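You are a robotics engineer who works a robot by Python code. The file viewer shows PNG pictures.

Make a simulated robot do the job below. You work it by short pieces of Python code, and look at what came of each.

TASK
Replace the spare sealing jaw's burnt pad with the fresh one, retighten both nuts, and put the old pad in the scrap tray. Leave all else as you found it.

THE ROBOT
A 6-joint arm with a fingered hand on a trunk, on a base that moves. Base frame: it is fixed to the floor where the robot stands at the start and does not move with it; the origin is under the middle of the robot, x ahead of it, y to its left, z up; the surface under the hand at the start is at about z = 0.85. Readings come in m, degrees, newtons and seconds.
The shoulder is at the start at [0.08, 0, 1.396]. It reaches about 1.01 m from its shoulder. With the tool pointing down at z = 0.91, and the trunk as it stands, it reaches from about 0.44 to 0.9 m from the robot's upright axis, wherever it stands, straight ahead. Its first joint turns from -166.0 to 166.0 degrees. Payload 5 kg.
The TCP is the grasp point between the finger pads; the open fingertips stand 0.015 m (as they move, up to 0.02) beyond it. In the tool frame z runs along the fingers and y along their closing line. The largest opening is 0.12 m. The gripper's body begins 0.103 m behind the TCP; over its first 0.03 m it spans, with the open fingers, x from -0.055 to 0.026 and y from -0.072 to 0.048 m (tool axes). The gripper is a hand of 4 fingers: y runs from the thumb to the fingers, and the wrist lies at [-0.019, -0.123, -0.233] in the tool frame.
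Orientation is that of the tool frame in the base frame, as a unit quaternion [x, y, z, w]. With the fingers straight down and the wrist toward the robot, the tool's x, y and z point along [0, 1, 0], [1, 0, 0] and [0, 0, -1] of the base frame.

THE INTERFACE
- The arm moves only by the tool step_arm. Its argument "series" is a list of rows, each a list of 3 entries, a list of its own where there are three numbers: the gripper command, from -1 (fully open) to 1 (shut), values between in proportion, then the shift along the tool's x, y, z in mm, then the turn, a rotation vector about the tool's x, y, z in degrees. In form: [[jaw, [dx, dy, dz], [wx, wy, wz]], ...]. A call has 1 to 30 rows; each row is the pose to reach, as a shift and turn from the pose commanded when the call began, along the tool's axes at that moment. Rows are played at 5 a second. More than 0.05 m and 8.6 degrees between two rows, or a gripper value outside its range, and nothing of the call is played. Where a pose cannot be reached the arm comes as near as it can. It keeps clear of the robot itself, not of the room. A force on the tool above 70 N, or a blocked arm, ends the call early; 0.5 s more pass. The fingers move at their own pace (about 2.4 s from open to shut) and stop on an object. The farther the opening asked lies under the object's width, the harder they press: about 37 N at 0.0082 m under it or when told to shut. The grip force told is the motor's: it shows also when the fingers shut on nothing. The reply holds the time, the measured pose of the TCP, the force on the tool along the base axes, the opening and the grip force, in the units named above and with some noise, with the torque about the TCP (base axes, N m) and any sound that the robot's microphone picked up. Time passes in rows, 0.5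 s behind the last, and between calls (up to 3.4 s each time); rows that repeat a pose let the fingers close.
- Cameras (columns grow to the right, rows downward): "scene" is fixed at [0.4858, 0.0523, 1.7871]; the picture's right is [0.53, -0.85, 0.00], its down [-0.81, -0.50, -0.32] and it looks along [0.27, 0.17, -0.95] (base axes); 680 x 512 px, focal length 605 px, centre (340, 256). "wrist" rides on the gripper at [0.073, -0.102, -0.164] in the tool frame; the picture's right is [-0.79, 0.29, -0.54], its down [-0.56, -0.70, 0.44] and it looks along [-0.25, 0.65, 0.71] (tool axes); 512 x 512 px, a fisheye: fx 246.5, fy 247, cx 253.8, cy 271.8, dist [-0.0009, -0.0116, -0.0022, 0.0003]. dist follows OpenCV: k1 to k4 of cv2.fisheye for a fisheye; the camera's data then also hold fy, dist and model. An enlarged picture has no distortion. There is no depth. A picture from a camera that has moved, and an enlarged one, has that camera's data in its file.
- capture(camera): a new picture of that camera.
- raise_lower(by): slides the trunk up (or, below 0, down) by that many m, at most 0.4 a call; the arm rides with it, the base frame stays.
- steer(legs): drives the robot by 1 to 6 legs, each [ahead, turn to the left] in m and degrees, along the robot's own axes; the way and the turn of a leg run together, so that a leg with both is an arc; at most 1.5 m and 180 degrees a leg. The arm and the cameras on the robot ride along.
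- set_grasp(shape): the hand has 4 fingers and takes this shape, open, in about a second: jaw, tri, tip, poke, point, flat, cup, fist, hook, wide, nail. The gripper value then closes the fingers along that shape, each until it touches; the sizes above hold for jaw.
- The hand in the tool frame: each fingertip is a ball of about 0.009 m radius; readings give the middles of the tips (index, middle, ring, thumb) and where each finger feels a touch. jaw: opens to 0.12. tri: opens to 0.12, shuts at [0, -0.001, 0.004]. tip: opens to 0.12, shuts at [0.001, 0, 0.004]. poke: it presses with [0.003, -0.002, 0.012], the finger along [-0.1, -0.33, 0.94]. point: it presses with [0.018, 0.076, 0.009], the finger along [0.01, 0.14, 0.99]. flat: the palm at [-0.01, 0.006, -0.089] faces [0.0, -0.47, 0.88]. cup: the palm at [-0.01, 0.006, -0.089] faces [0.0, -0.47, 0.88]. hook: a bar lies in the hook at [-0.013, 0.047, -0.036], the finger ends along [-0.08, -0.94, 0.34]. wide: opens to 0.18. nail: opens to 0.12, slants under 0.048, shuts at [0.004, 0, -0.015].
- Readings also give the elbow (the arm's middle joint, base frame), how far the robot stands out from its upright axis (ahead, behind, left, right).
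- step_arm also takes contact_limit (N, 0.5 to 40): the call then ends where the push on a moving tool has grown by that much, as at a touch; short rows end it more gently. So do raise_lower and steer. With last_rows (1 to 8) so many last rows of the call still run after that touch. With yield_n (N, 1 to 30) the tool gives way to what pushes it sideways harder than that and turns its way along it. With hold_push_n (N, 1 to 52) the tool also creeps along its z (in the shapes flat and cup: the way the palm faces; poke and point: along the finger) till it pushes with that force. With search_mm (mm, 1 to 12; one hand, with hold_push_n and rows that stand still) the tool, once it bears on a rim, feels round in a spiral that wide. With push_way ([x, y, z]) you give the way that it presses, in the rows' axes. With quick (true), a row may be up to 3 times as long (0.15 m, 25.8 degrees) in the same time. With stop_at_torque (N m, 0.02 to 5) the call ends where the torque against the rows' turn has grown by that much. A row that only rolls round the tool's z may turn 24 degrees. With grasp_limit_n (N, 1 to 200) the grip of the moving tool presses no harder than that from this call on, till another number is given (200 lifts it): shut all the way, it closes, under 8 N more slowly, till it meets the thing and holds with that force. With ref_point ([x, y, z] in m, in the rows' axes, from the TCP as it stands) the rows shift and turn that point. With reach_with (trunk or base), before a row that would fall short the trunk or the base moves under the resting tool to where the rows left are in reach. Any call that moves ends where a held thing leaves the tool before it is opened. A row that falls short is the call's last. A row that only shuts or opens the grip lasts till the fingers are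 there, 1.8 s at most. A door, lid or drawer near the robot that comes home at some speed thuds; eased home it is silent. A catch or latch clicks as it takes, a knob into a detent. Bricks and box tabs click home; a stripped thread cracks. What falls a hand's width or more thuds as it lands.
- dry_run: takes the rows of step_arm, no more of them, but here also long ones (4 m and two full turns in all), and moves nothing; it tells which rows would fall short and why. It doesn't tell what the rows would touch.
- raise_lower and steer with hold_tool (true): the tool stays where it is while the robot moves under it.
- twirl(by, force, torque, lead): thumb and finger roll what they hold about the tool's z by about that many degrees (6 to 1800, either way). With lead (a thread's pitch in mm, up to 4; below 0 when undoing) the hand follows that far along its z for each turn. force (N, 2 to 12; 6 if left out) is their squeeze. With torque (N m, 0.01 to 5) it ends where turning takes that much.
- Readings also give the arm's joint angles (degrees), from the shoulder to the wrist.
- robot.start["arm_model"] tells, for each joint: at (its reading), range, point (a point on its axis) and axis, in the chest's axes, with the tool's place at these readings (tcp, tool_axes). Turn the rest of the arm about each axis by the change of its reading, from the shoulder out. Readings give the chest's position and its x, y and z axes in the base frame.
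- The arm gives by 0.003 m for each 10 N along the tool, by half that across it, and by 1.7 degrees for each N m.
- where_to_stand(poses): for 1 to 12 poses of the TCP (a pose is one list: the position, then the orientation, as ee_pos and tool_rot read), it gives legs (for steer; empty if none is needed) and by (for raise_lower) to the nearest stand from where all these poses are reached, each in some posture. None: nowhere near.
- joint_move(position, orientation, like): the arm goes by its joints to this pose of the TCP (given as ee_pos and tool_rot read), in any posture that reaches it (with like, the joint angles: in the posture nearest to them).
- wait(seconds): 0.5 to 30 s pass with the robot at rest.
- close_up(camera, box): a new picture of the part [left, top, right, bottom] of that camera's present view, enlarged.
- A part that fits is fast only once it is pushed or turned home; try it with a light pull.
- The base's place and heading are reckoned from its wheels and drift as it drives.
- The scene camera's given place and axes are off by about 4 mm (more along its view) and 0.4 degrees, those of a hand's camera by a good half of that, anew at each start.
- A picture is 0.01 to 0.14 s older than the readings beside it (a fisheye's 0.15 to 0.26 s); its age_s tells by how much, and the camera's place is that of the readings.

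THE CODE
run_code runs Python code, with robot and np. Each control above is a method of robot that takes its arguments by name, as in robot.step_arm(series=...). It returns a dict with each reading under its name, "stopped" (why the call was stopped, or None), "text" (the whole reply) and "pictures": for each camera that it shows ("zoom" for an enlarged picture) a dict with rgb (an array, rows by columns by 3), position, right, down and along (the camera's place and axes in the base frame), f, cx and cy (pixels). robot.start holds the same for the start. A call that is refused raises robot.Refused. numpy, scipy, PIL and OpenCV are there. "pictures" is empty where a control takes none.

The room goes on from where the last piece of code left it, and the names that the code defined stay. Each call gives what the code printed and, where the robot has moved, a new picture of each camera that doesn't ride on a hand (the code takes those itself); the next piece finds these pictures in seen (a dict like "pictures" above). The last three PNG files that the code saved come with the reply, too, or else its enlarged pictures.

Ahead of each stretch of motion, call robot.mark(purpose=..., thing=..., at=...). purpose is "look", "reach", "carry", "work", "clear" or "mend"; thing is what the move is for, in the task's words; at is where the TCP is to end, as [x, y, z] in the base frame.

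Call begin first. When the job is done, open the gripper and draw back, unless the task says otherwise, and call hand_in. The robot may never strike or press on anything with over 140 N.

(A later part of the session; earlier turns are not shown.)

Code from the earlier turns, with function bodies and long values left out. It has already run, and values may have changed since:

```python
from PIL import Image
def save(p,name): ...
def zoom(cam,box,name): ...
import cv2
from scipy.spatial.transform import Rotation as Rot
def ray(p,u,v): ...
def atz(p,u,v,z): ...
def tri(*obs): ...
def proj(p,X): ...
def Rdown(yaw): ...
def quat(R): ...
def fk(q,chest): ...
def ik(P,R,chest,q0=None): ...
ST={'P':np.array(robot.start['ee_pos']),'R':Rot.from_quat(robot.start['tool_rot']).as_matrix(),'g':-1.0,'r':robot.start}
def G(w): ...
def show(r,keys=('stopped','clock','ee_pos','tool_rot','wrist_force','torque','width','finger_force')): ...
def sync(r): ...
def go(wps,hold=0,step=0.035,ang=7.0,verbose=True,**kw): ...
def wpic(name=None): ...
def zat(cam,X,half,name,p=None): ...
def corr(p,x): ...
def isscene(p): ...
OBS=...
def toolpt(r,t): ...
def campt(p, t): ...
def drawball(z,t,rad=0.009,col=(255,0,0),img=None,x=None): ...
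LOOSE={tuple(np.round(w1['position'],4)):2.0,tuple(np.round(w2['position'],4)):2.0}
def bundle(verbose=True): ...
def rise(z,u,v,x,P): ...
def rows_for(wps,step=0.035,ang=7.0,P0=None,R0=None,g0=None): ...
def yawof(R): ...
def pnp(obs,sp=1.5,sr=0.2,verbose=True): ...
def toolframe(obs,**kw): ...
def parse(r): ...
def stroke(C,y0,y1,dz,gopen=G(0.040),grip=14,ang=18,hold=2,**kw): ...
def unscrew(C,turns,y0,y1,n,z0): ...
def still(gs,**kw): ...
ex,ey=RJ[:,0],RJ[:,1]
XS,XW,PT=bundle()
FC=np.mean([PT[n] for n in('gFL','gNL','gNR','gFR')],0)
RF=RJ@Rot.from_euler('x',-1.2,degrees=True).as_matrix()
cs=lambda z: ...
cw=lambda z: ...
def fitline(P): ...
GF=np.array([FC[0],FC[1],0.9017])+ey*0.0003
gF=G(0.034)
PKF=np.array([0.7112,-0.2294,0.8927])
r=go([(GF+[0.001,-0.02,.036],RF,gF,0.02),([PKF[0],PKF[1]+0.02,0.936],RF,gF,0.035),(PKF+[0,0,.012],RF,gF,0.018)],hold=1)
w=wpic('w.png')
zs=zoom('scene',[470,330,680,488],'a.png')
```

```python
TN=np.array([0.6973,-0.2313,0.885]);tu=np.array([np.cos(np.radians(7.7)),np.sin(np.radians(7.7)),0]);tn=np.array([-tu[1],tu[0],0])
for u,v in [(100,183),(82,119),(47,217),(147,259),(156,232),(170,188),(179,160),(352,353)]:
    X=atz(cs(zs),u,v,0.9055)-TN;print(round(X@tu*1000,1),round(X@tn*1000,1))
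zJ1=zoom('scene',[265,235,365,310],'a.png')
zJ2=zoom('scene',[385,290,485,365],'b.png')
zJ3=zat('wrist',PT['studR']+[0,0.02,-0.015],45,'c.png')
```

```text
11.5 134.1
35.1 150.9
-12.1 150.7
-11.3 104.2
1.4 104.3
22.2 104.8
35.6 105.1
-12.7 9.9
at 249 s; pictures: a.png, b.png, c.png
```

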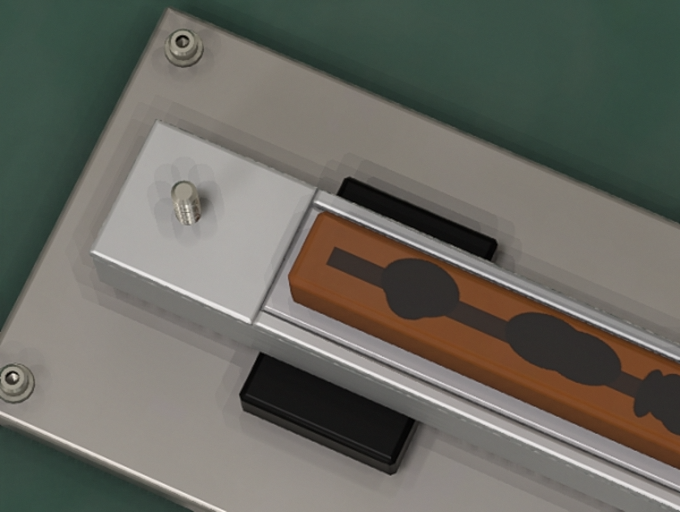

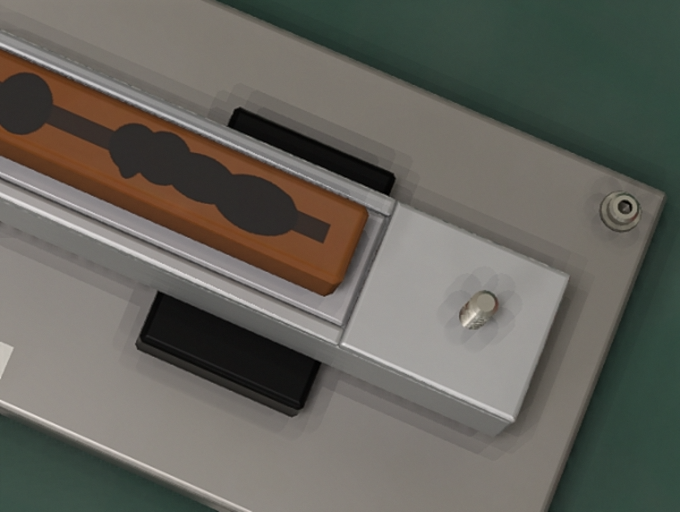

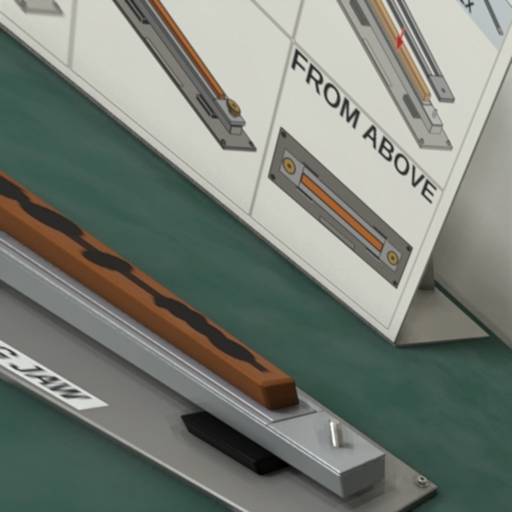

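```python
PKF=PKF+tu*0.004
r=go([(PKF+[0,0,.005],RF,gF,0.004),(PKF+[0,0,-.005],RF,gF,0.0015)],contact_limit=3.5)
ST['R']=RF
print(r.get('touch'))
```

```text
stopped: stopped in row 9: the force on the tool changed by as much as was asked; the commanded pose now lies on the row's line, as far along as the tool got | clock: 251.1 | ee_pos: [0.7145, -0.23, 0.8942] | tool_rot: [0.662, 0.75, 0.007, 0.008] | wrist_force: [0.2, -0.9, -1.9] | torque: [0.0, -0.02, 0.01] | width: 0.0425 | finger_force: 19.5
[[0.0107, 0.0246, 0.0045], [-0.0105, 0.0243, 0.004], None, [-0.0004, -0.0241, 0.0042]]
at 251 s; pictures: scene
```

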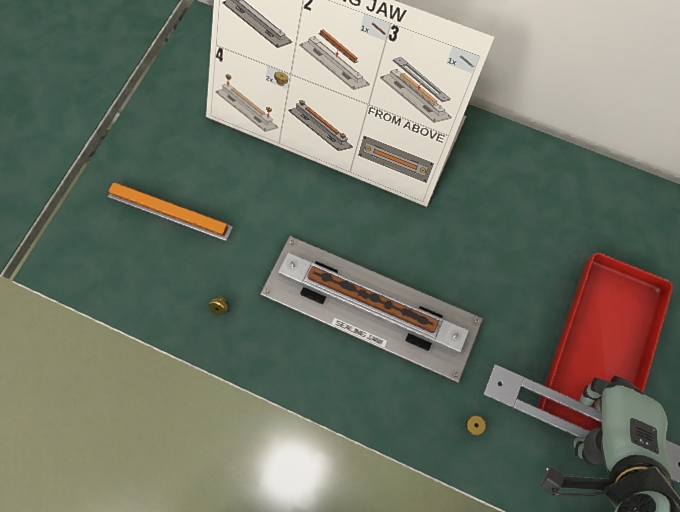

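```python
r=go([(ST['P']+[0,0,-.0013],RF,gF)],hold=1);print(r.get('mean force'))
PKF=np.array(r['ee_pos']);rPKF=r
robot.mark(purpose='clear',thing='clamp frame',at=(PKF+[0,0,.04]).tolist())
if r['wrist_force'][2]>-1.2:
    r=still([G(0.044),G(0.05),G(0.064)])
    w=wpic('w.png');wPK=w
    zPKa=zat('wrist',campt(w,[0.125,0,0.003]),55,'a.png')
    zPKb=zat('wrist',campt(w,[-0.125,0,0.003]),45,'b.png')
```

```text
stopped: None | clock: 251.6 | ee_pos: [0.7147, -0.2301, 0.8939] | tool_rot: [0.661, 0.75, 0.006, 0.01] | wrist_force: [-0.2, 0.5, 1.9] | torque: [0.0, -0.01, 0.0] | width: 0.0425 | finger_force: 19.5
None
stopped: None | clock: 253.2 | ee_pos: [0.7131, -0.2301, 0.8929] | tool_rot: [0.661, 0.751, 0.006, 0.009] | wrist_force: [-0.5, -0.9, -0.3] | torque: [0.02, 0.04, -0.01] | width: 0.0646 | finger_force: 0.1
at 253 s; pictures: scene, w.png, a.png, b.png
```

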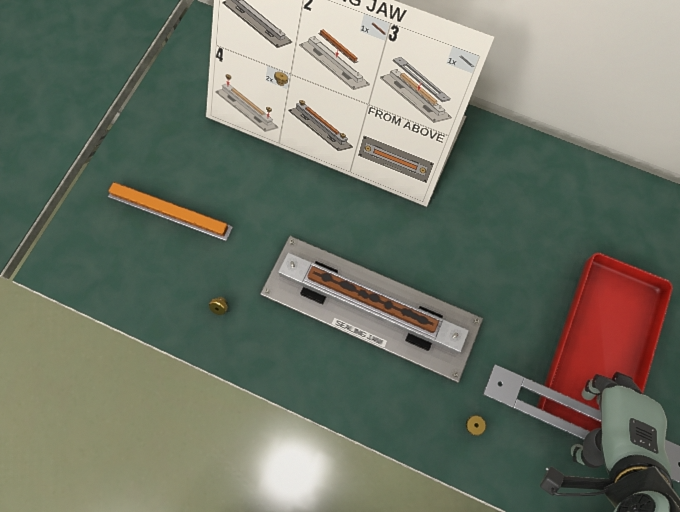

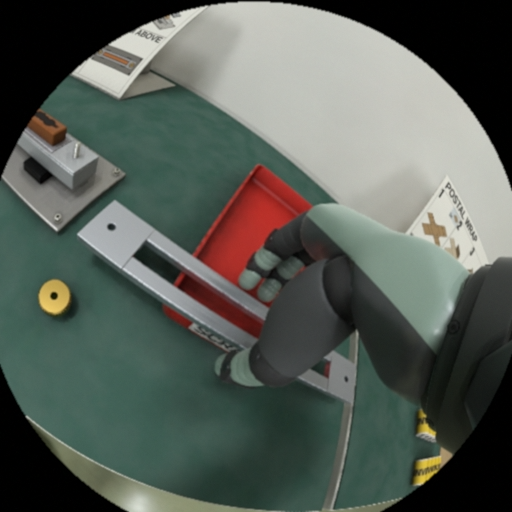

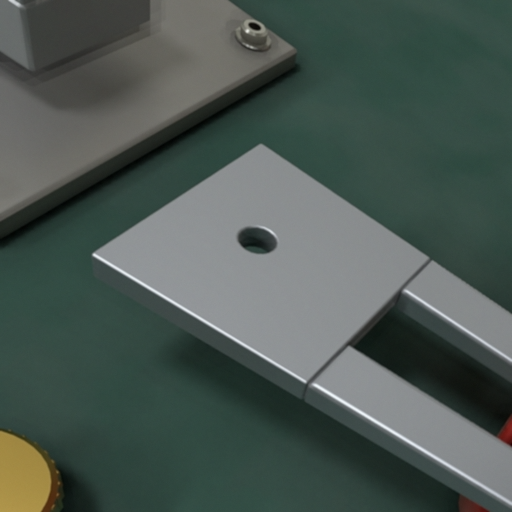

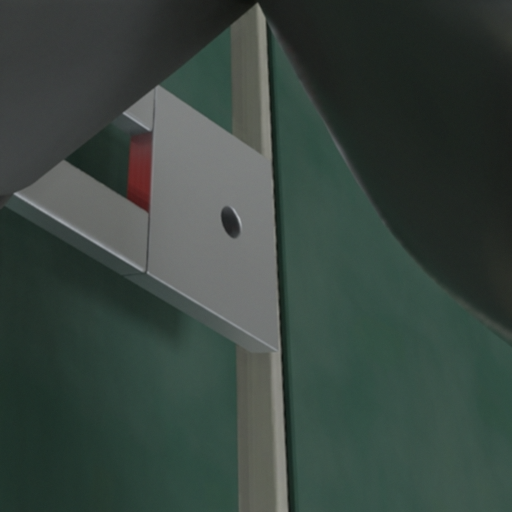

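```python
JC=(PT['studL']+PT['studR'])/2;d=PT['studL']-PT['studR'];print(JC,np.degrees(np.arctan2(d[1],d[0]))-90,np.linalg.norm(d))
def projN(p,X):
    d=X-p['position'];x,y,z=d@p['right'],d@p['down'],d@p['along']
    return p['cx']+p['f']*x/z,p['cy']+p['f']*y/z
def ortho(p,z,a0,a1,b0=-30,b1=30,s=10,O=None,ax=None,grid=5):
    # columns: along -ex (left end of the jaw at the left), rows: along -ey
    O=JC if O is None else O;ex_,ey_=(ex,ey) if ax is None else ax
    a=np.arange(a0,a1,-1/s);b=np.arange(b1,b0,-1/s);A,B=np.meshgrid(a,b)
    X=np.array([O[0],O[1],z])+A[...,None]*ex_/1000+B[...,None]*ey_/1000
    u,v=projN(p,X);im=cv2.remap(p['rgb'],(u-0.5).astype(np.float32)+0.5,(v).astype(np.float32),cv2.INTER_CUBIC)
    for t in np.arange(np.ceil(a1/grid)*grid,a0,grid):
        c=int(round((a0-t)*s));im[:8,c]=(255,255,0);im[-8:,c]=(255,255,0)
        if t%10==0:cv2.putText(im,str(int(t)),(c-14,22),0,.4,(255,255,0))
    for t in np.arange(np.ceil(b0/grid)*grid+grid,b1,grid):
        c=int(round((b1-t)*s));im[c,:8]=(255,255,0);im[c,-8:]=(255,255,0)
        if t%10==0:cv2.putText(im,str(int(t)),(10,c+4),0,.4,(255,255,0))
    return im
Image.fromarray(np.hstack([ortho(cs(zJ1),0.8945,150,85),ortho(cs(zJ2),0.8945,-85,-150)])).save('a.png')
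for ch in (1.318,1.28):
  for off in (0,0.025):
    for y in (-82,-74,-66):
        R=Rdown(y);P=TN+tu*0.158-R[:,0]*off;P[2]=0.869
        o=[]
        for dz in (0,0.05):
            q,e=ik(P+[0,0,dz],R,np.array([0,0,ch]));o+=[q.round(0),round(e,1)]
        print(ch,off,y,*o)
```

```text
[0.7053 0.1279 0.9094] 7.474050367964111 0.2696984078958644
Traceback (most recent call last):
  File "code59", line 19, in <module>
    Image.fromarray(np.hstack([ortho(cs(zJ1),0.8945,150,85),ortho(cs(zJ2),0.8945,-85,-150)])).save('a.png')
                               ~~~~~^^^^^^^^^^^^^^^^^^^^^^^
  File "code59", line 13, in ortho
    c=int(round((a0-t)*s));im[:8,c]=(255,255,0);im[-8:,c]=(255,255,0)
                           ~~^^^^^^
IndexError: index 650 is out of bounds for axis 1 with size 650
at 253 s; pictures: none, as the robot has not moved
```

```python
def ortho(p,z,a0,a1,b0=-30,b1=30,s=10,O=None,ax=None,grid=5):
    O=JC if O is None else O;ex_,ey_=(ex,ey) if ax is None else ax
    a=np.arange(a0,a1,-1/s);b=np.arange(b1,b0,-1/s);A,B=np.meshgrid(a,b)
    X=np.array([O[0],O[1],z])+A[...,None]*ex_/1000+B[...,None]*ey_/1000
    u,v=projN(p,X);im=cv2.remap(p['rgb'],u.astype(np.float32),v.astype(np.float32),cv2.INTER_CUBIC)
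    for t in np.arange(np.ceil(a1/grid)*grid+grid,a0,grid):
        c=int(round((a0-t)*s));im[:8,c]=(255,255,0);im[-8:,c]=(255,255,0)
        if t%10==0:cv2.putText(im,str(int(t)),(c-14,22),0,.4,(255,255,0))
    for t in np.arange(np.ceil(b0/grid)*grid+grid,b1,grid):
        c=int(round((b1-t)*s));im[c,:8]=(255,255,0);im[c,-8:]=(255,255,0)
        if t%10==0:cv2.putText(im,str(int(t)),(10,c+4),0,.4,(255,255,0))
    return im
YAW=7.474;RJ=Rdown(YAW);ex,ey=RJ[:,0],RJ[:,1]
Image.fromarray(np.hstack([ortho(cs(zJ1),0.8945,150,85),ortho(cs(zJ2),0.8945,-85,-150)])).save('a.png')
Image.fromarray(np.hstack([ortho(cs(zJ1),0.9107,150,85),ortho(cs(zJ2),0.9107,-85,-150)])).save('b.png')
for ch in (1.318,1.28):
  for off in (0,0.025):
    for y in (-82,-74,-66):
        R=Rdown(y);P=TN+tu*0.158-R[:,0]*off;P[2]=0.869
        o=[]
        for dz in (0,0.05):
            q,e=ik(P+[0,0,dz],R,np.array([0,0,ch]));o+=[q.round(0),round(e,1)]
        print(ch,off,y,*o)
```

```text
1.318 0 -82 [  7.  68.   0.  12. -37. -71.  84.] 17.7 [  7.  72.   0.  12. -37. -75.  82.] 8.0
1.318 0 -74 [  8.  68.   0.  12. -37. -67.  77.] 6.4 [  8.  66.   0.  24. -35. -76.  70.] 0.0
1.318 0 -66 [  9.  62.   0.  25. -33. -69.  65.] 0.0 [  9.  60.   0.  37. -31. -77.  59.] 0.0
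1.318 0.025 -82 [  8.  67.   0.  15. -37. -74.  83.] 0.0 [  8.  62.   0.  33. -36. -85.  74.] 0.0
1.318 0.025 -74 [  8.  58.   0.  34. -34. -77.  69.] 0.0 [  8.  57.   0.  43. -33. -84.  64.] 0.0
1.318 0.025 -66 [ 10.  54.   0.  42. -31. -75.  59.] 0.0 [ 10.  54.   0.  49. -30. -82.  55.] 0.0
1.28 0 -82 [  7.  71.   0.  12. -37. -74.  82.] 10.1 [  7.  75.   0.  12. -36. -78.  80.] 2.3
1.28 0 -74 [  8.  67.   0.  20. -35. -74.  72.] 0.0 [  8.  65.   0.  33. -34. -82.  66.] 0.0
1.28 0 -66 [  9.  60.   0.  35. -32. -75.  60.] 0.0 [  9.  61.   0.  42. -31. -82.  56.] 0.0
1.28 0.025 -82 [  8.  62.   0.  31. -36. -83.  76.] 0.0 [  8.  62.   0.  39. -35. -90.  71.] 0.0
1.28 0.025 -74 [  8.  57.   0.  41. -34. -82.  65.] 0.0 [  8.  58.   0.  47. -33. -88.  61.] 0.0
1.28 0.025 -66 [ 10.  54.   0.  47. -31. -80.  56.] 0.0 [ 10.  56.   0.  53. -30. -86.  52.] 0.0
at 253 s; pictures: a.png, b.png
```

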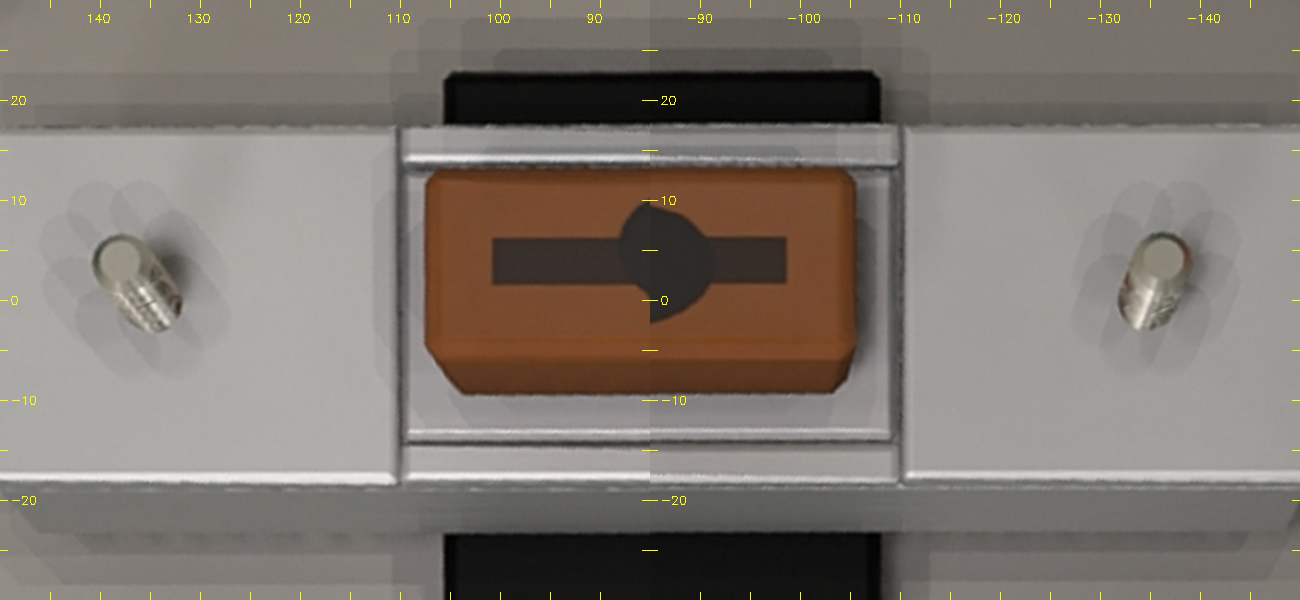

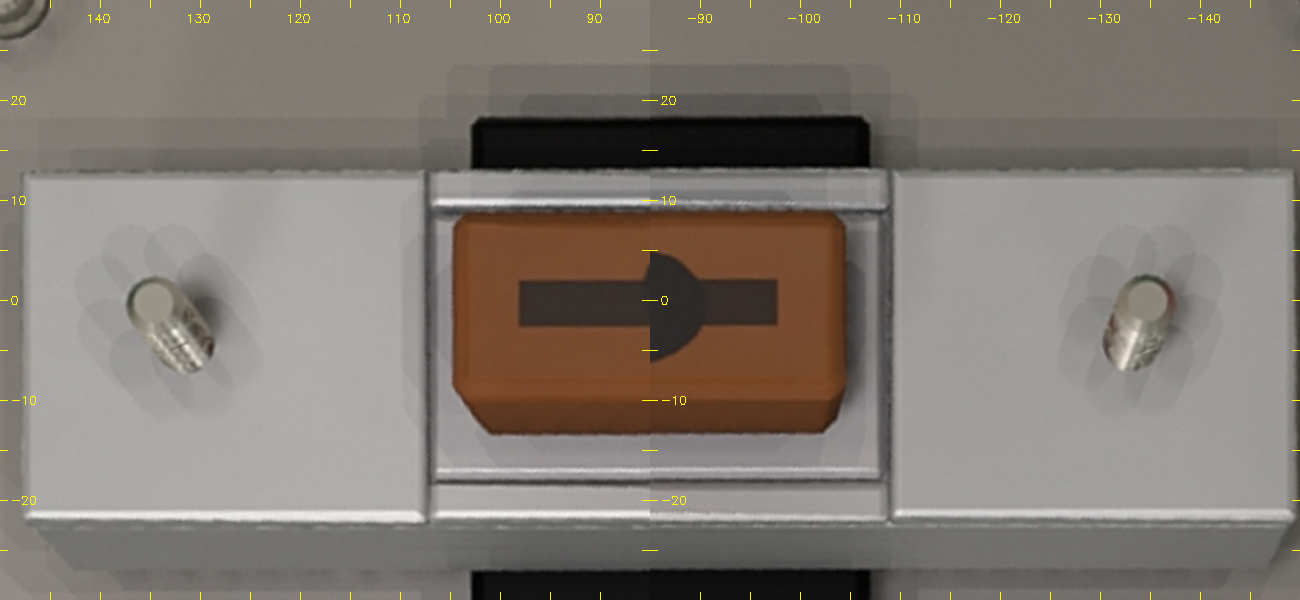

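```python
TILT=Rot.from_euler('x',-1.2,degrees=True).as_matrix()
RF_old=RF.copy();RF=RJ@TILT
ST['P']=np.array(r['ee_pos'])+[0.0008,0,0];ST['R']=RF_old
PKF_cmd=ST['P'].copy()
JC0=JC-ey*0.0003
GO=JC0-ex*0.025;GO[2]=0.9092
r=go([(ST['P']+[0,0,.035],RF,G(0.064),0.018)],verbose=False)
robot.mark(purpose='reach',thing='old pad',at=GO.tolist())
r=go([([0.714,-0.17,0.948],RF,G(0.05)),(GO+[0.003,-0.025,.038],RF,G(0.042)),(GO+[0,0,.022],RF,G(0.042),0.02),(GO+[0,0,.003],RF,G(0.042),0.01)],hold=2,step=0.04)
print(r['fingertips'])
w=wpic('w.png');print(campt(w,[0,0,0]))
za=zat('wrist',PT['studL']+[-0.01,-0.01,-0.025],55,'a.png')
zb=zat('wrist',PT['studR']+[-0.01,0.0,-0.025],50,'b.png')
for n in ('sNL','studL','sFL'):print(n,proj(cw(za),PT[n]))
for n in ('sNR','studR','pNR'):print(n,proj(cw(zb),PT[n]))
```

```text
stopped: None | clock: 257.2 | ee_pos: [0.7087, 0.1032, 0.9121] | tool_rot: [0.661, 0.75, 0.006, 0.009] | wrist_force: [-0.1, -0.1, -0.5] | torque: [-0.05, 0.0, 0.02] | width: 0.0425 | finger_force: 0.1
[[0.011, 0.0295, 0.0053], [-0.0107, 0.0305, 0.0049], [-0.0329, -0.0079, -0.0653], [0.0, -0.0327, 0.0028]]
[0.7103 0.1032 0.912 ]
sNL [ 78.892  320.0012]
studL [313.9727 184.248 ]
sFL [346.7558 157.4983]
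sNR [208.3963 387.7166]
studR [278.8062 160.3929]
pNR [210.7446 432.6106]
at 257 s; pictures: scene, w.png, a.png, b.png
```

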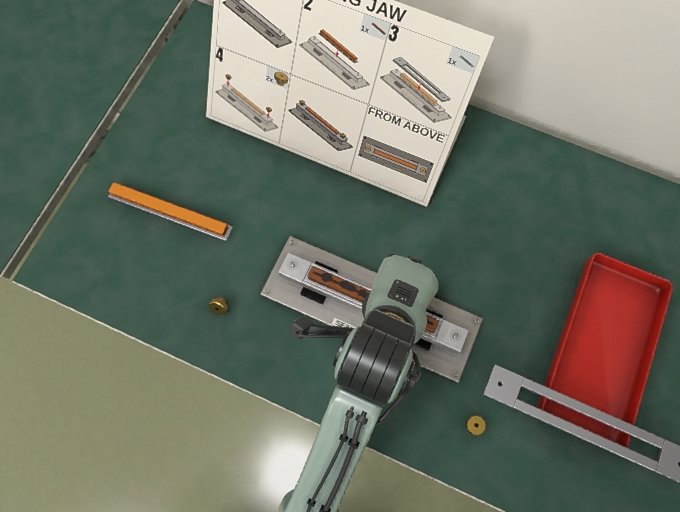

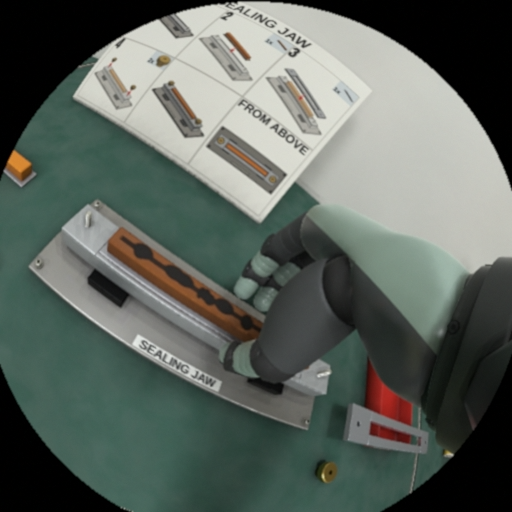

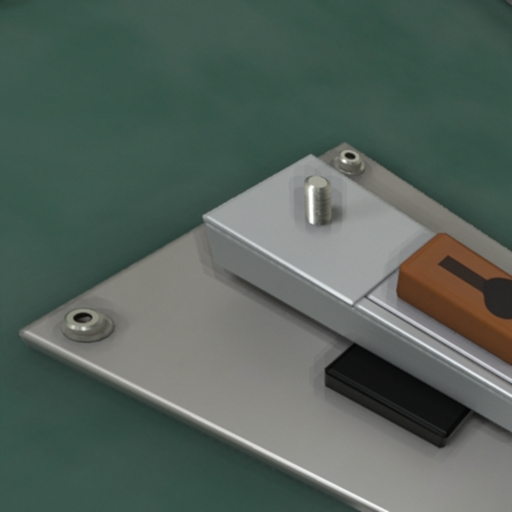

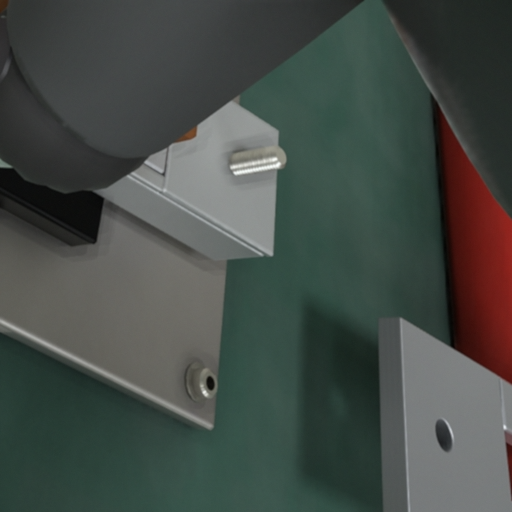

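```python
ob={'sNL':(za,83,317),'studL':(za,317.5,182),'sFL':(za,350,155.5),'sNR':(zb,211,384),'studR':(zb,281.5,157.5),'pNR':(zb,213,429)}
Pt,Rt=toolframe(ob);print(Pt,yawof(Rt),Rt[:,2],(RJ.T@(GO-Pt)*1000))
ST['P']=Pt.copy()
GO2=GO+ey*0.0008
gP=G(0.008)
r=go([(GO2,RF,G(0.032)),(GO2,RF,G(0.024)),(GO2,RF,gP)],hold=4,grasp_limit_n=16)
print(r['fingertips'],r.get('touch'),r.get('mean force'));rGO=r
robot.mark(purpose='carry',thing='old pad',at=[0.828,-0.217,0.869])
r=go([(GO2+[0,0,.016],RF,gP,0.004)],contact_limit=10)
print(r['fingertips'],r.get('touch'),r.get('mean force'))
w=wpic('w.png')
```

```text
base shift mm [-0.6877  0.2147 -0.48  ] rot [-0.0182  0.078   0.0023] res [ 0.3  0.2  0.1 -0.2 -0.5 -0.  -0.2  0.2 -0.1 -0.2  0.1  0. ]
[0.7094 0.1033 0.9114] 7.26271357955991 [ 0.0224 -0.004  -0.9998] [-0.0802 -1.1794  2.1812]
stopped: None | clock: 260.0 | ee_pos: [0.7091, 0.1032, 0.9093] | tool_rot: [0.661, 0.75, 0.008, 0.009] | wrist_force: [0.8, 0.0, 0.1] | torque: [0.01, 0.0, -0.02] | width: 0.0147 | finger_force: 15.8
[[0.011, 0.0149, 0.0049], [-0.0106, 0.0149, 0.0038], [-0.0328, -0.0076, -0.0764], [-0.0005, -0.0177, 0.003]] [[0.0105, 0.009, 0.0052], [-0.0108, 0.0076, 0.0035], None, [-0.0003, -0.0124, 0.0023]] [0.36, 0.05, 0.1]
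stopped: None | clock: 261.3 | ee_pos: [0.7094, 0.1012, 0.9255] | tool_rot: [0.661, 0.75, 0.006, 0.008] | wrist_force: [0.3, 0.6, -1.4] | torque: [-0.06, -0.03, -0.01] | width: 0.0147 | finger_force: 15.6
[[0.011, 0.0149, 0.0049], [-0.0106, 0.0149, 0.0038], [-0.0331, -0.0054, -0.0777], [-0.0005, -0.0177, 0.003]] [[0.0114, 0.0079, 0.0049], [-0.0112, 0.0081, 0.0048], None, [0.0001, -0.0111, 0.0034]] None
at 261 s; pictures: scene, w.png
```

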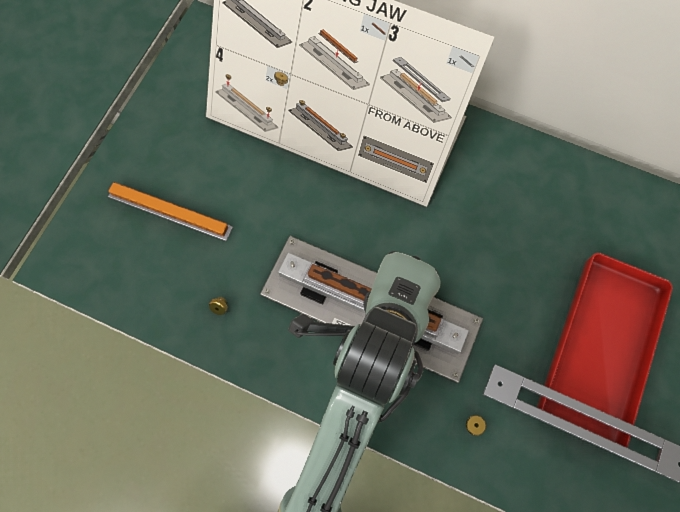

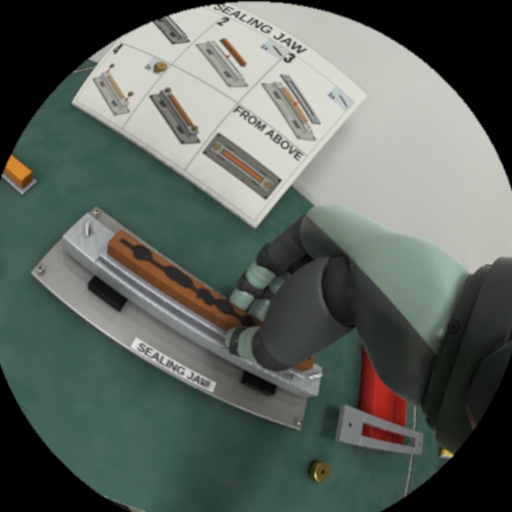

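```python
RT=Rdown(-75)@TILT
PTr=TN+tu*0.157-RT[:,0]*0.025;PTr[2]=0.869
print(PTr)
wp=[(GO2+[0.002,-0.008,.036],RF,gP,0.02),([PTr[0]-.004,PTr[1]+.012,0.945],RT,gP,0.04),(PTr+[0,0,.047],RT,gP,0.015)]
print(robot.dry_run(series=rows_for(wp+[(PTr,RT,gP)],ang=7.5))['text'])
r=go(wp,ang=7.5,hold=1)
zs=zoom('scene',[470,240,680,470],'a.png')
w=wpic('w.png')
```

```text
[ 0.8287 -0.2167  0.869 ]
every row is in reach
fingertips at the last pose, as now bent (base frame): [[0.842, -0.229, 0.864], [0.821, -0.234, 0.865], [0.794, -0.219, 0.947], [0.823, -0.2, 0.865]]
stopped: None | clock: 265.0 | ee_pos: [0.8293, -0.2158, 0.9154] | tool_rot: [0.992, 0.129, -0.001, 0.011] | wrist_force: [0.1, 0.1, -1.3] | torque: [0.01, 0.05, -0.02] | width: 0.0147 | finger_force: 15.8
at 265 s; pictures: scene, a.png, w.png
```

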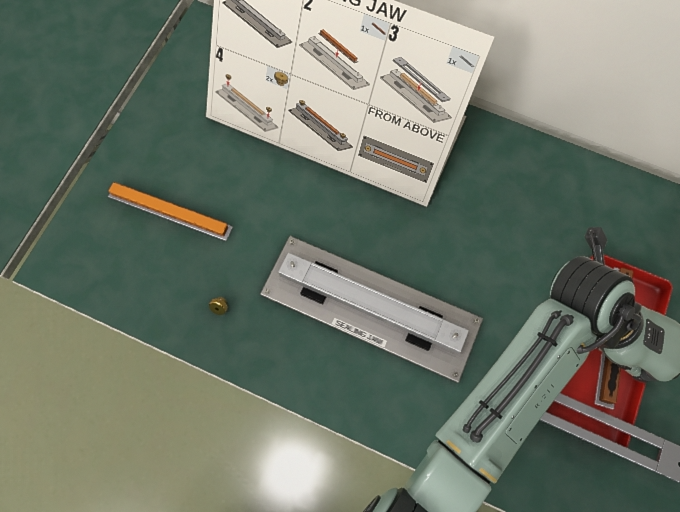

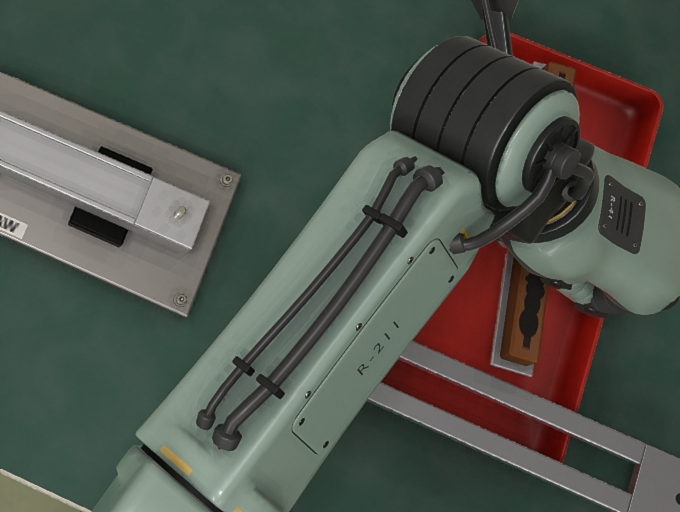

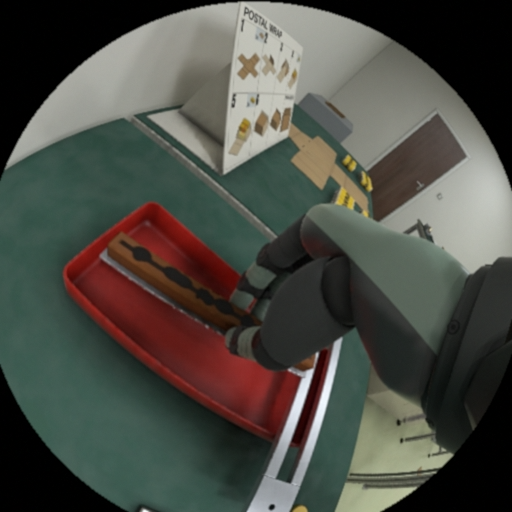

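```python
for nm,u,v,z in [('pad near L',491,364,.9005),('pad near R',533,376,.9005),('pad far L',534,62,.9005),('frame far edge',480,371,.892),('frame far edge',560,407,.892),('far rim',600,67,.885)]:
    X=atz(cs(zs),u,v,z)-TN;print(nm,round(X@tu*1000,1),round(X@tn*1000,1))
zK1=zoom('scene',[265,235,365,310],'a.png')
zK2=zoom('scene',[385,290,485,365],'b.png')
Image.fromarray(np.hstack([ortho(cs(zK1),0.894,150,85),ortho(cs(zK2),0.894,-85,-150)])).save('a.png')
zQ1=zoom('scene',[95,165,175,225],'b.png')
zQ2=zoom('scene',[170,195,250,255],'c.png')
```

```text
pad near L 45.0 1.0
pad near R 48.8 -26.0
pad far L 255.6 32.1
frame far edge 39.9 3.3
frame far edge 39.1 -50.5
far rim 278.5 -16.4
at 265 s; pictures: a.png, b.png, c.png
```

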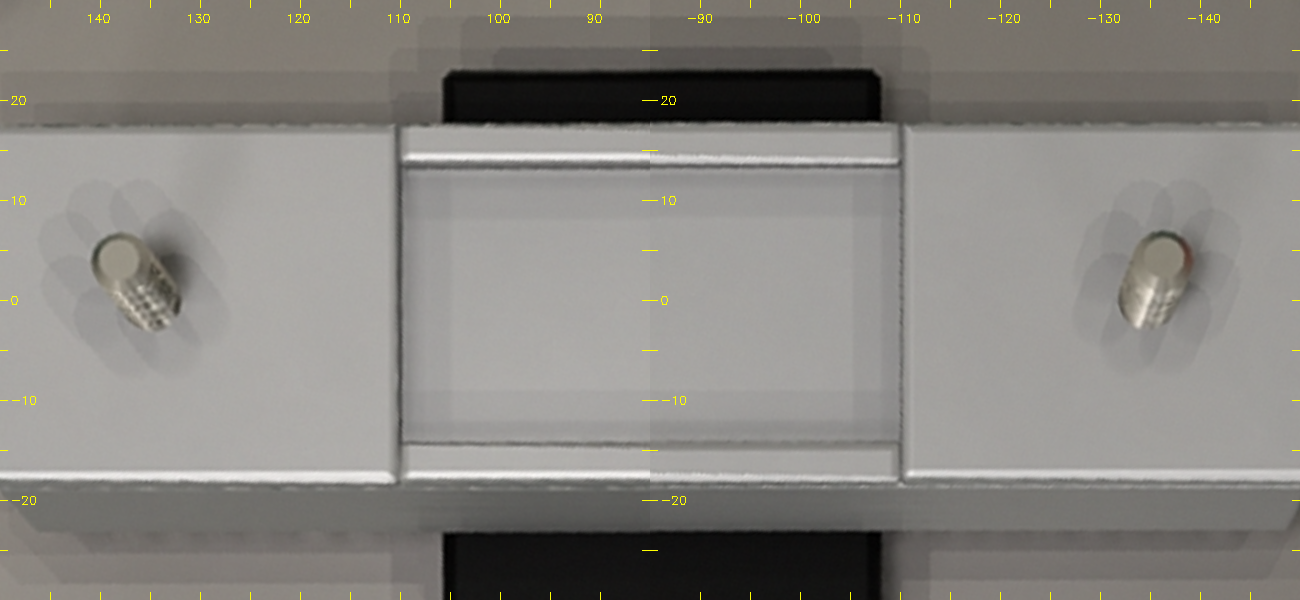

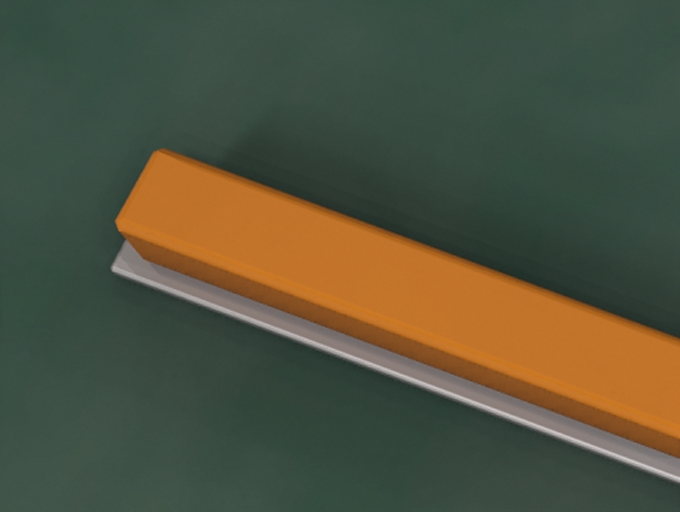

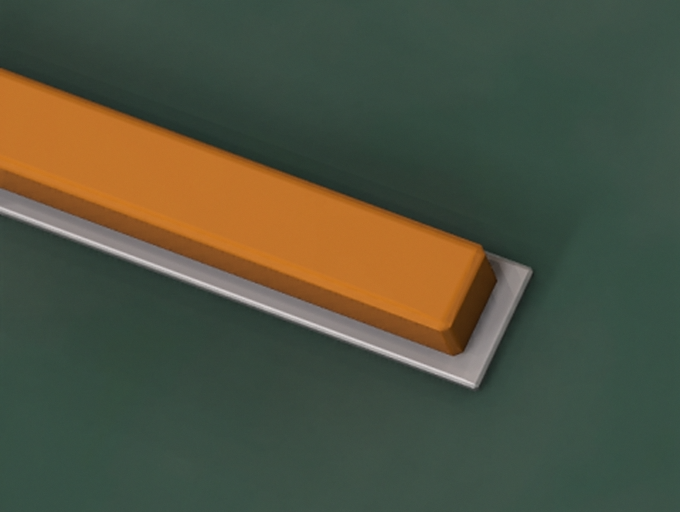

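```python
PTr=PTr+tu*0.002
r=go([(PTr+[0,0,.04],RT,gP),(PTr+[0,0,.008],RT,gP,0.008),(PTr+[0,0,-.005],RT,gP,0.002)],contact_limit=3)
ST['R']=RT
print(r.get('touch'))
if r['ee_pos'][2]<0.874:
    robot.mark(purpose='clear',thing='old pad',at=(PTr+[0,0,.07]).tolist())
    r=still([G(0.022),G(0.036)])
w=wpic('w.png')
```

```text
stopped: stopped in row 9: the force on the tool changed by as much as was asked; the commanded pose now lies on the row's line, as far along as the tool got | clock: 267.9 | ee_pos: [0.8301, -0.2164, 0.8728] | tool_rot: [0.992, 0.129, 0.0, 0.011] | wrist_force: [-0.9, -0.4, -0.9] | torque: [0.02, -0.07, -0.03] | width: 0.0139 | finger_force: 15.8
[[0.0125, 0.0079, 0.0058], [-0.0125, 0.008, 0.004], None, [-0.0002, -0.011, 0.003]]
stopped: None | clock: 269.7 | ee_pos: [0.8302, -0.2164, 0.8727] | tool_rot: [0.992, 0.129, 0.0, 0.011] | wrist_force: [-0.4, 0.7, -0.2] | torque: [-0.01, 0.01, 0.03] | width: 0.036 | finger_force: 0.0
at 270 s; pictures: scene, w.png
```

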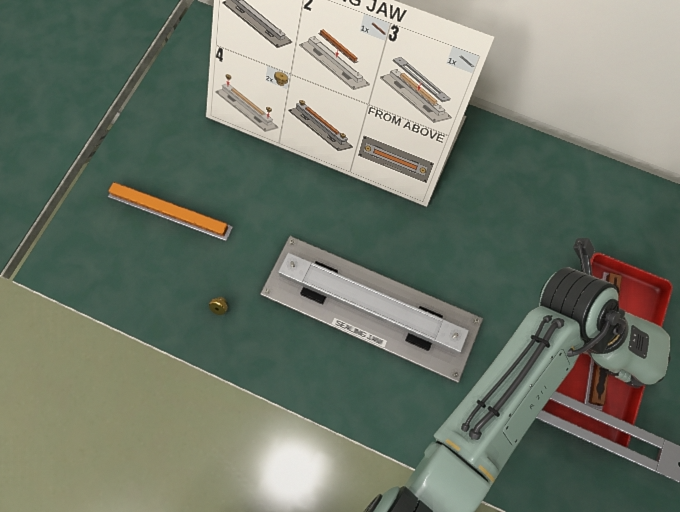

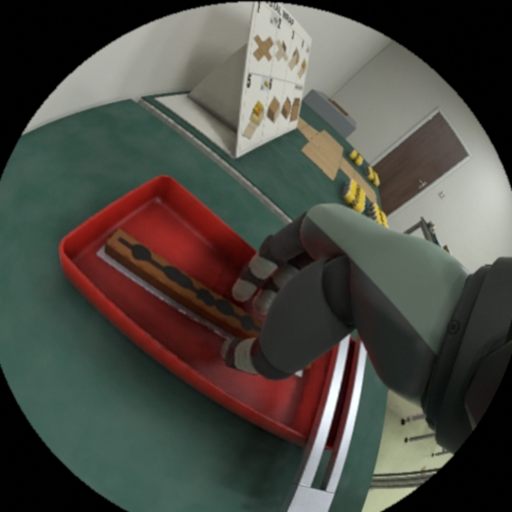

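```python
a=atz(cs(zQ1),111,268,.8526);b=atz(cs(zQ2),477,388,.8526);c=atz(cs(zQ2),533,269,.8526)
YQ=np.degrees(np.arctan2((a-b)[1],(a-b)[0]))-90;QC=(a+c)/2;print(a,b,c,np.linalg.norm(a-b),np.linalg.norm(b-c),YQ,QC)
OBS['bNL'].append((zQ1,111,268));OBS['bNR'].append((zQ2,477,388));OBS['bFR'].append((zQ2,533,269))
RQ=Rdown(YQ)@TILT
GQ=QC+Rdown(YQ)[:,1]*0.0012;GQ[2]=0.8675
ST['P']=np.array(r['ee_pos'])+[0.0005,0,0]
r=go([(ST['P']+[-0.004,0,.06],RT,G(0.036),0.02)],verbose=False)
robot.mark(purpose='reach',thing='fresh pad',at=GQ.tolist())
wp=[([0.80,-0.15,0.96],Rdown(-62)@TILT,G(0.044)),([0.69,0.33,0.96],RQ,G(0.044)),(GQ+[0,-0.03,.06],RQ,G(0.044)),(GQ+[0,0,.022],RQ,G(0.044),0.025)]
r=go(wp,step=0.045,ang=7.5,hold=2)
w=wpic('w.png');print(campt(w,[0,0,0]))
za=zat('wrist',a+[0.01,-0.02,0.005],45,'a.png')
zb=zat('wrist',b+[0.01,0.0,0.0],45,'b.png')
for n in ('bNL',):print(n,proj(cw(za),PT[n]))
for n in ('bNR','bFR'):print(n,proj(cw(zb),PT[n]))
```

```text
[0.6359 0.6052 0.8526] [0.6762 0.3891 0.8526] [0.7023 0.3941 0.8526] 0.21975159372983274 0.026600031646719105 10.553544883456794 [0.6691 0.4997 0.8526]
stopped: None | clock: 275.5 | ee_pos: [0.6689, 0.4997, 0.8899] | tool_rot: [0.64, 0.768, 0.006, 0.005] | wrist_force: [-0.4, 0.1, 0.2] | torque: [0.0, -0.05, -0.01] | width: 0.0419 | finger_force: 0.0
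[0.6699 0.5013 0.8898]
bNL [130.2566 211.4868]
bNR [198.7397 243.7765]
bFR [209.4703 143.7821]
at 275 s; pictures: scene, w.png, a.png, b.png
```

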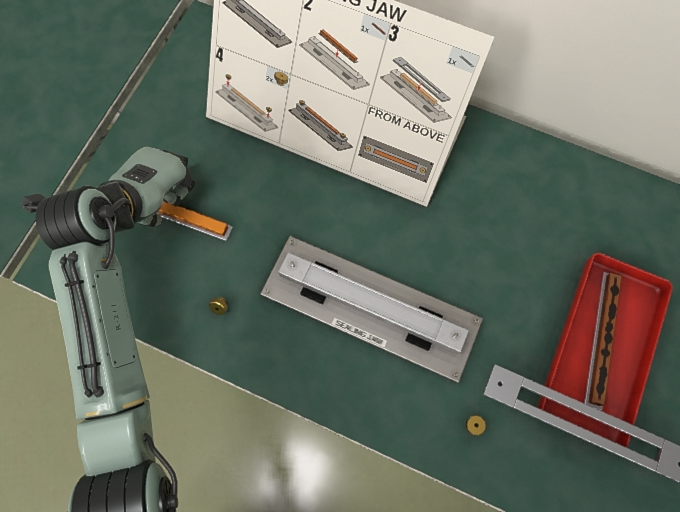

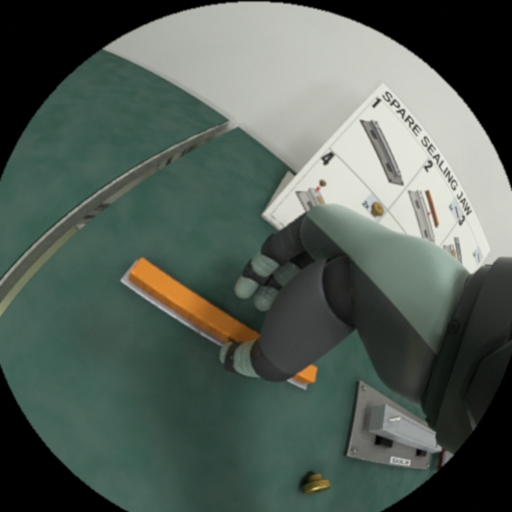

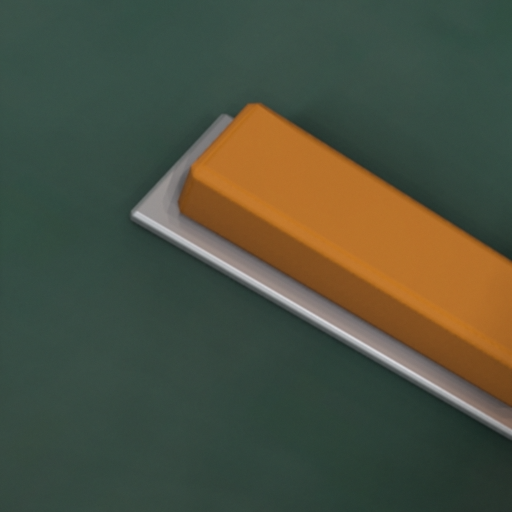

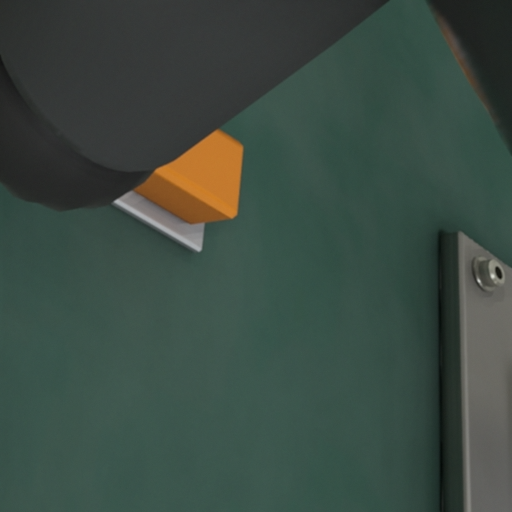

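```python
zN1=zoom('wrist',[296,464,336,504],'a.png')
zc=zoom('wrist',[345,375,445,475],'b.png')
for n in ('sNL','studL','sFL','pFL'):print(n,proj(cw(zc),PT[n]))
zN2=zoom('scene',[198,290,238,320],'c.png')
```

```text
sNL [ 41.4417 160.0742]
studL [113.0226 108.8005]
sFL [35.448  37.6842]
pFL [24.2157 25.8713]
at 275 s; pictures: a.png, b.png, c.png
```

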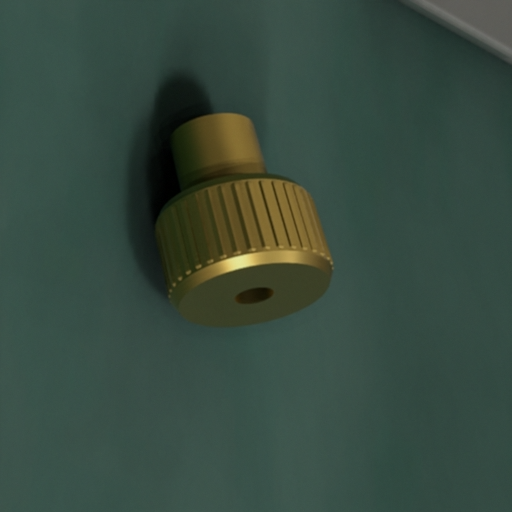

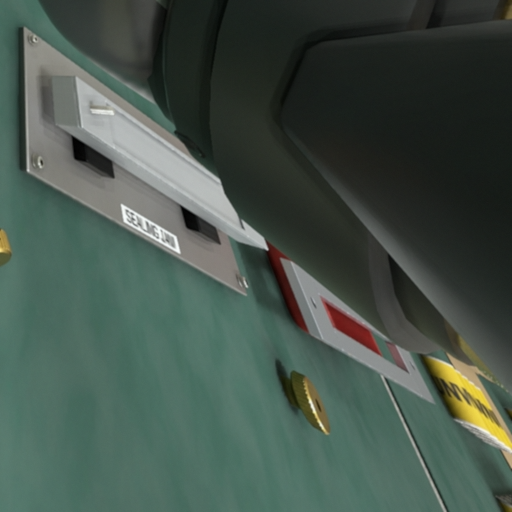

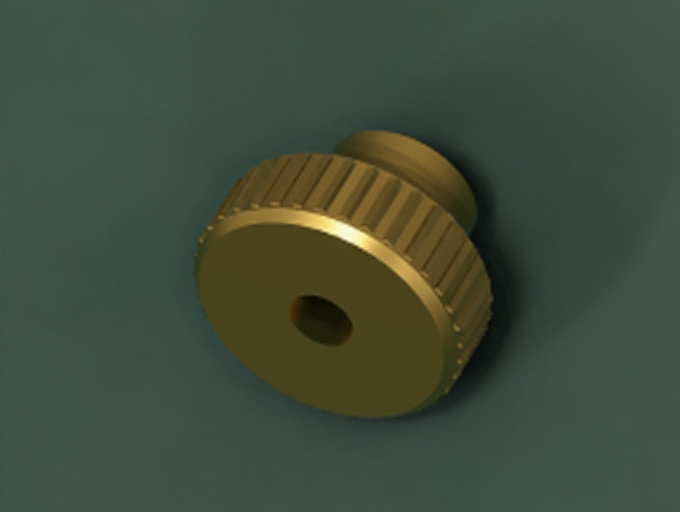

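```python
OBS['bNL'].append((za,131,214));OBS['bNR'].append((zb,201,249));OBS['sFL'].append((zb,499.5,273));OBS['pFL'].append((zb,460,231))
OBS['sNL'].append((zc,42,161));OBS['studL'].append((zc,113,111))
wQ=w;LOOSE[tuple(np.round(w['position'],4))]=1.0
XS,XW,PT=bundle(False);print(XS,XW)
for n in('bNL','bNR','bFR','studL','studR'):print(n,PT[n])
ob={n:o for n in OBS for o in OBS[n] if o[0] is za or o[0] is zb or o[0] is zc}
xQ=pnp(ob);Pt,Rt=toolframe(ob,verbose=False)
QC=(PT['bNL']+PT['bFR'])/2;dd=PT['bNL']-PT['bNR'];YQ=np.degrees(np.arctan2(dd[1],dd[0]))-90
print(Pt,yawof(Rt),Rt[:,2],QC,YQ)
ST['P']=Pt.copy();ST['R']=Rdown(yawof(Rt))@TILT
RQ=Rdown(YQ)@TILT
GQ=QC+Rdown(YQ)[:,1]*0.0012;GQ[2]=QC[2]+0.0148
r=go([(GQ+[0,0,.008],RQ,G(0.038),0.008),(GQ,RQ,G(0.034),0.004),(GQ,RQ,G(0.026)),(GQ,RQ,gP)],hold=4,grasp_limit_n=18)
print(r['fingertips'],r.get('touch'),r.get('mean force'));rGQ=r
w=wpic('w.png');wGQ=w
zQa=zat('wrist',campt(w,[0.095,0,0.008]),45,'a.png')
zQb=zat('wrist',campt(w,[-0.105,-0.005,0.008]),35,'b.png')
```

```text
[ 0.4149  0.268  -7.4138 -0.0733  0.0733 -0.1242] [ 3.2675  1.2961 -1.2011  0.0894  0.212  -0.0223]
bNL [0.6355 0.6048 0.8531]
bNR [0.6762 0.3891 0.8531]
bFR [0.702  0.394  0.8531]
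studL [0.6876 0.2616 0.9095]
studR [ 0.7228 -0.0057  0.9095]
base shift mm [0.2888 0.1925 0.0164] rot [-0.0211  0.0116  0.043 ] res [-0.3 -0.9 -0.2  0.5  0.5  0.6  0.1 -0.1 -0.3  0.4  0.4 -0.8]
[0.6701 0.5015 0.8898] 10.405636181810925 [ 0.0199  0.0012 -0.9999] [0.6687 0.4994 0.8531] 10.691033768332588
stopped: None | clock: 279.1 | ee_pos: [0.6706, 0.4971, 0.8664] | tool_rot: [0.637, 0.771, 0.006, 0.006] | wrist_force: [1.4, -0.6, -0.6] | torque: [0.07, 0.01, -0.01] | width: 0.0171 | finger_force: 17.5
[[0.0102, 0.0148, 0.0056], [-0.0116, 0.015, 0.0043], [-0.0333, -0.0062, -0.0774], [0.0002, -0.0173, 0.0034]] [[0.0114, 0.0083, 0.0045], [-0.0115, 0.0079, 0.0027], None, [0.0004, -0.0107, 0.004]] [0.22, 0.06, 0.0]
at 279 s; pictures: scene, w.png, a.png, b.png
```

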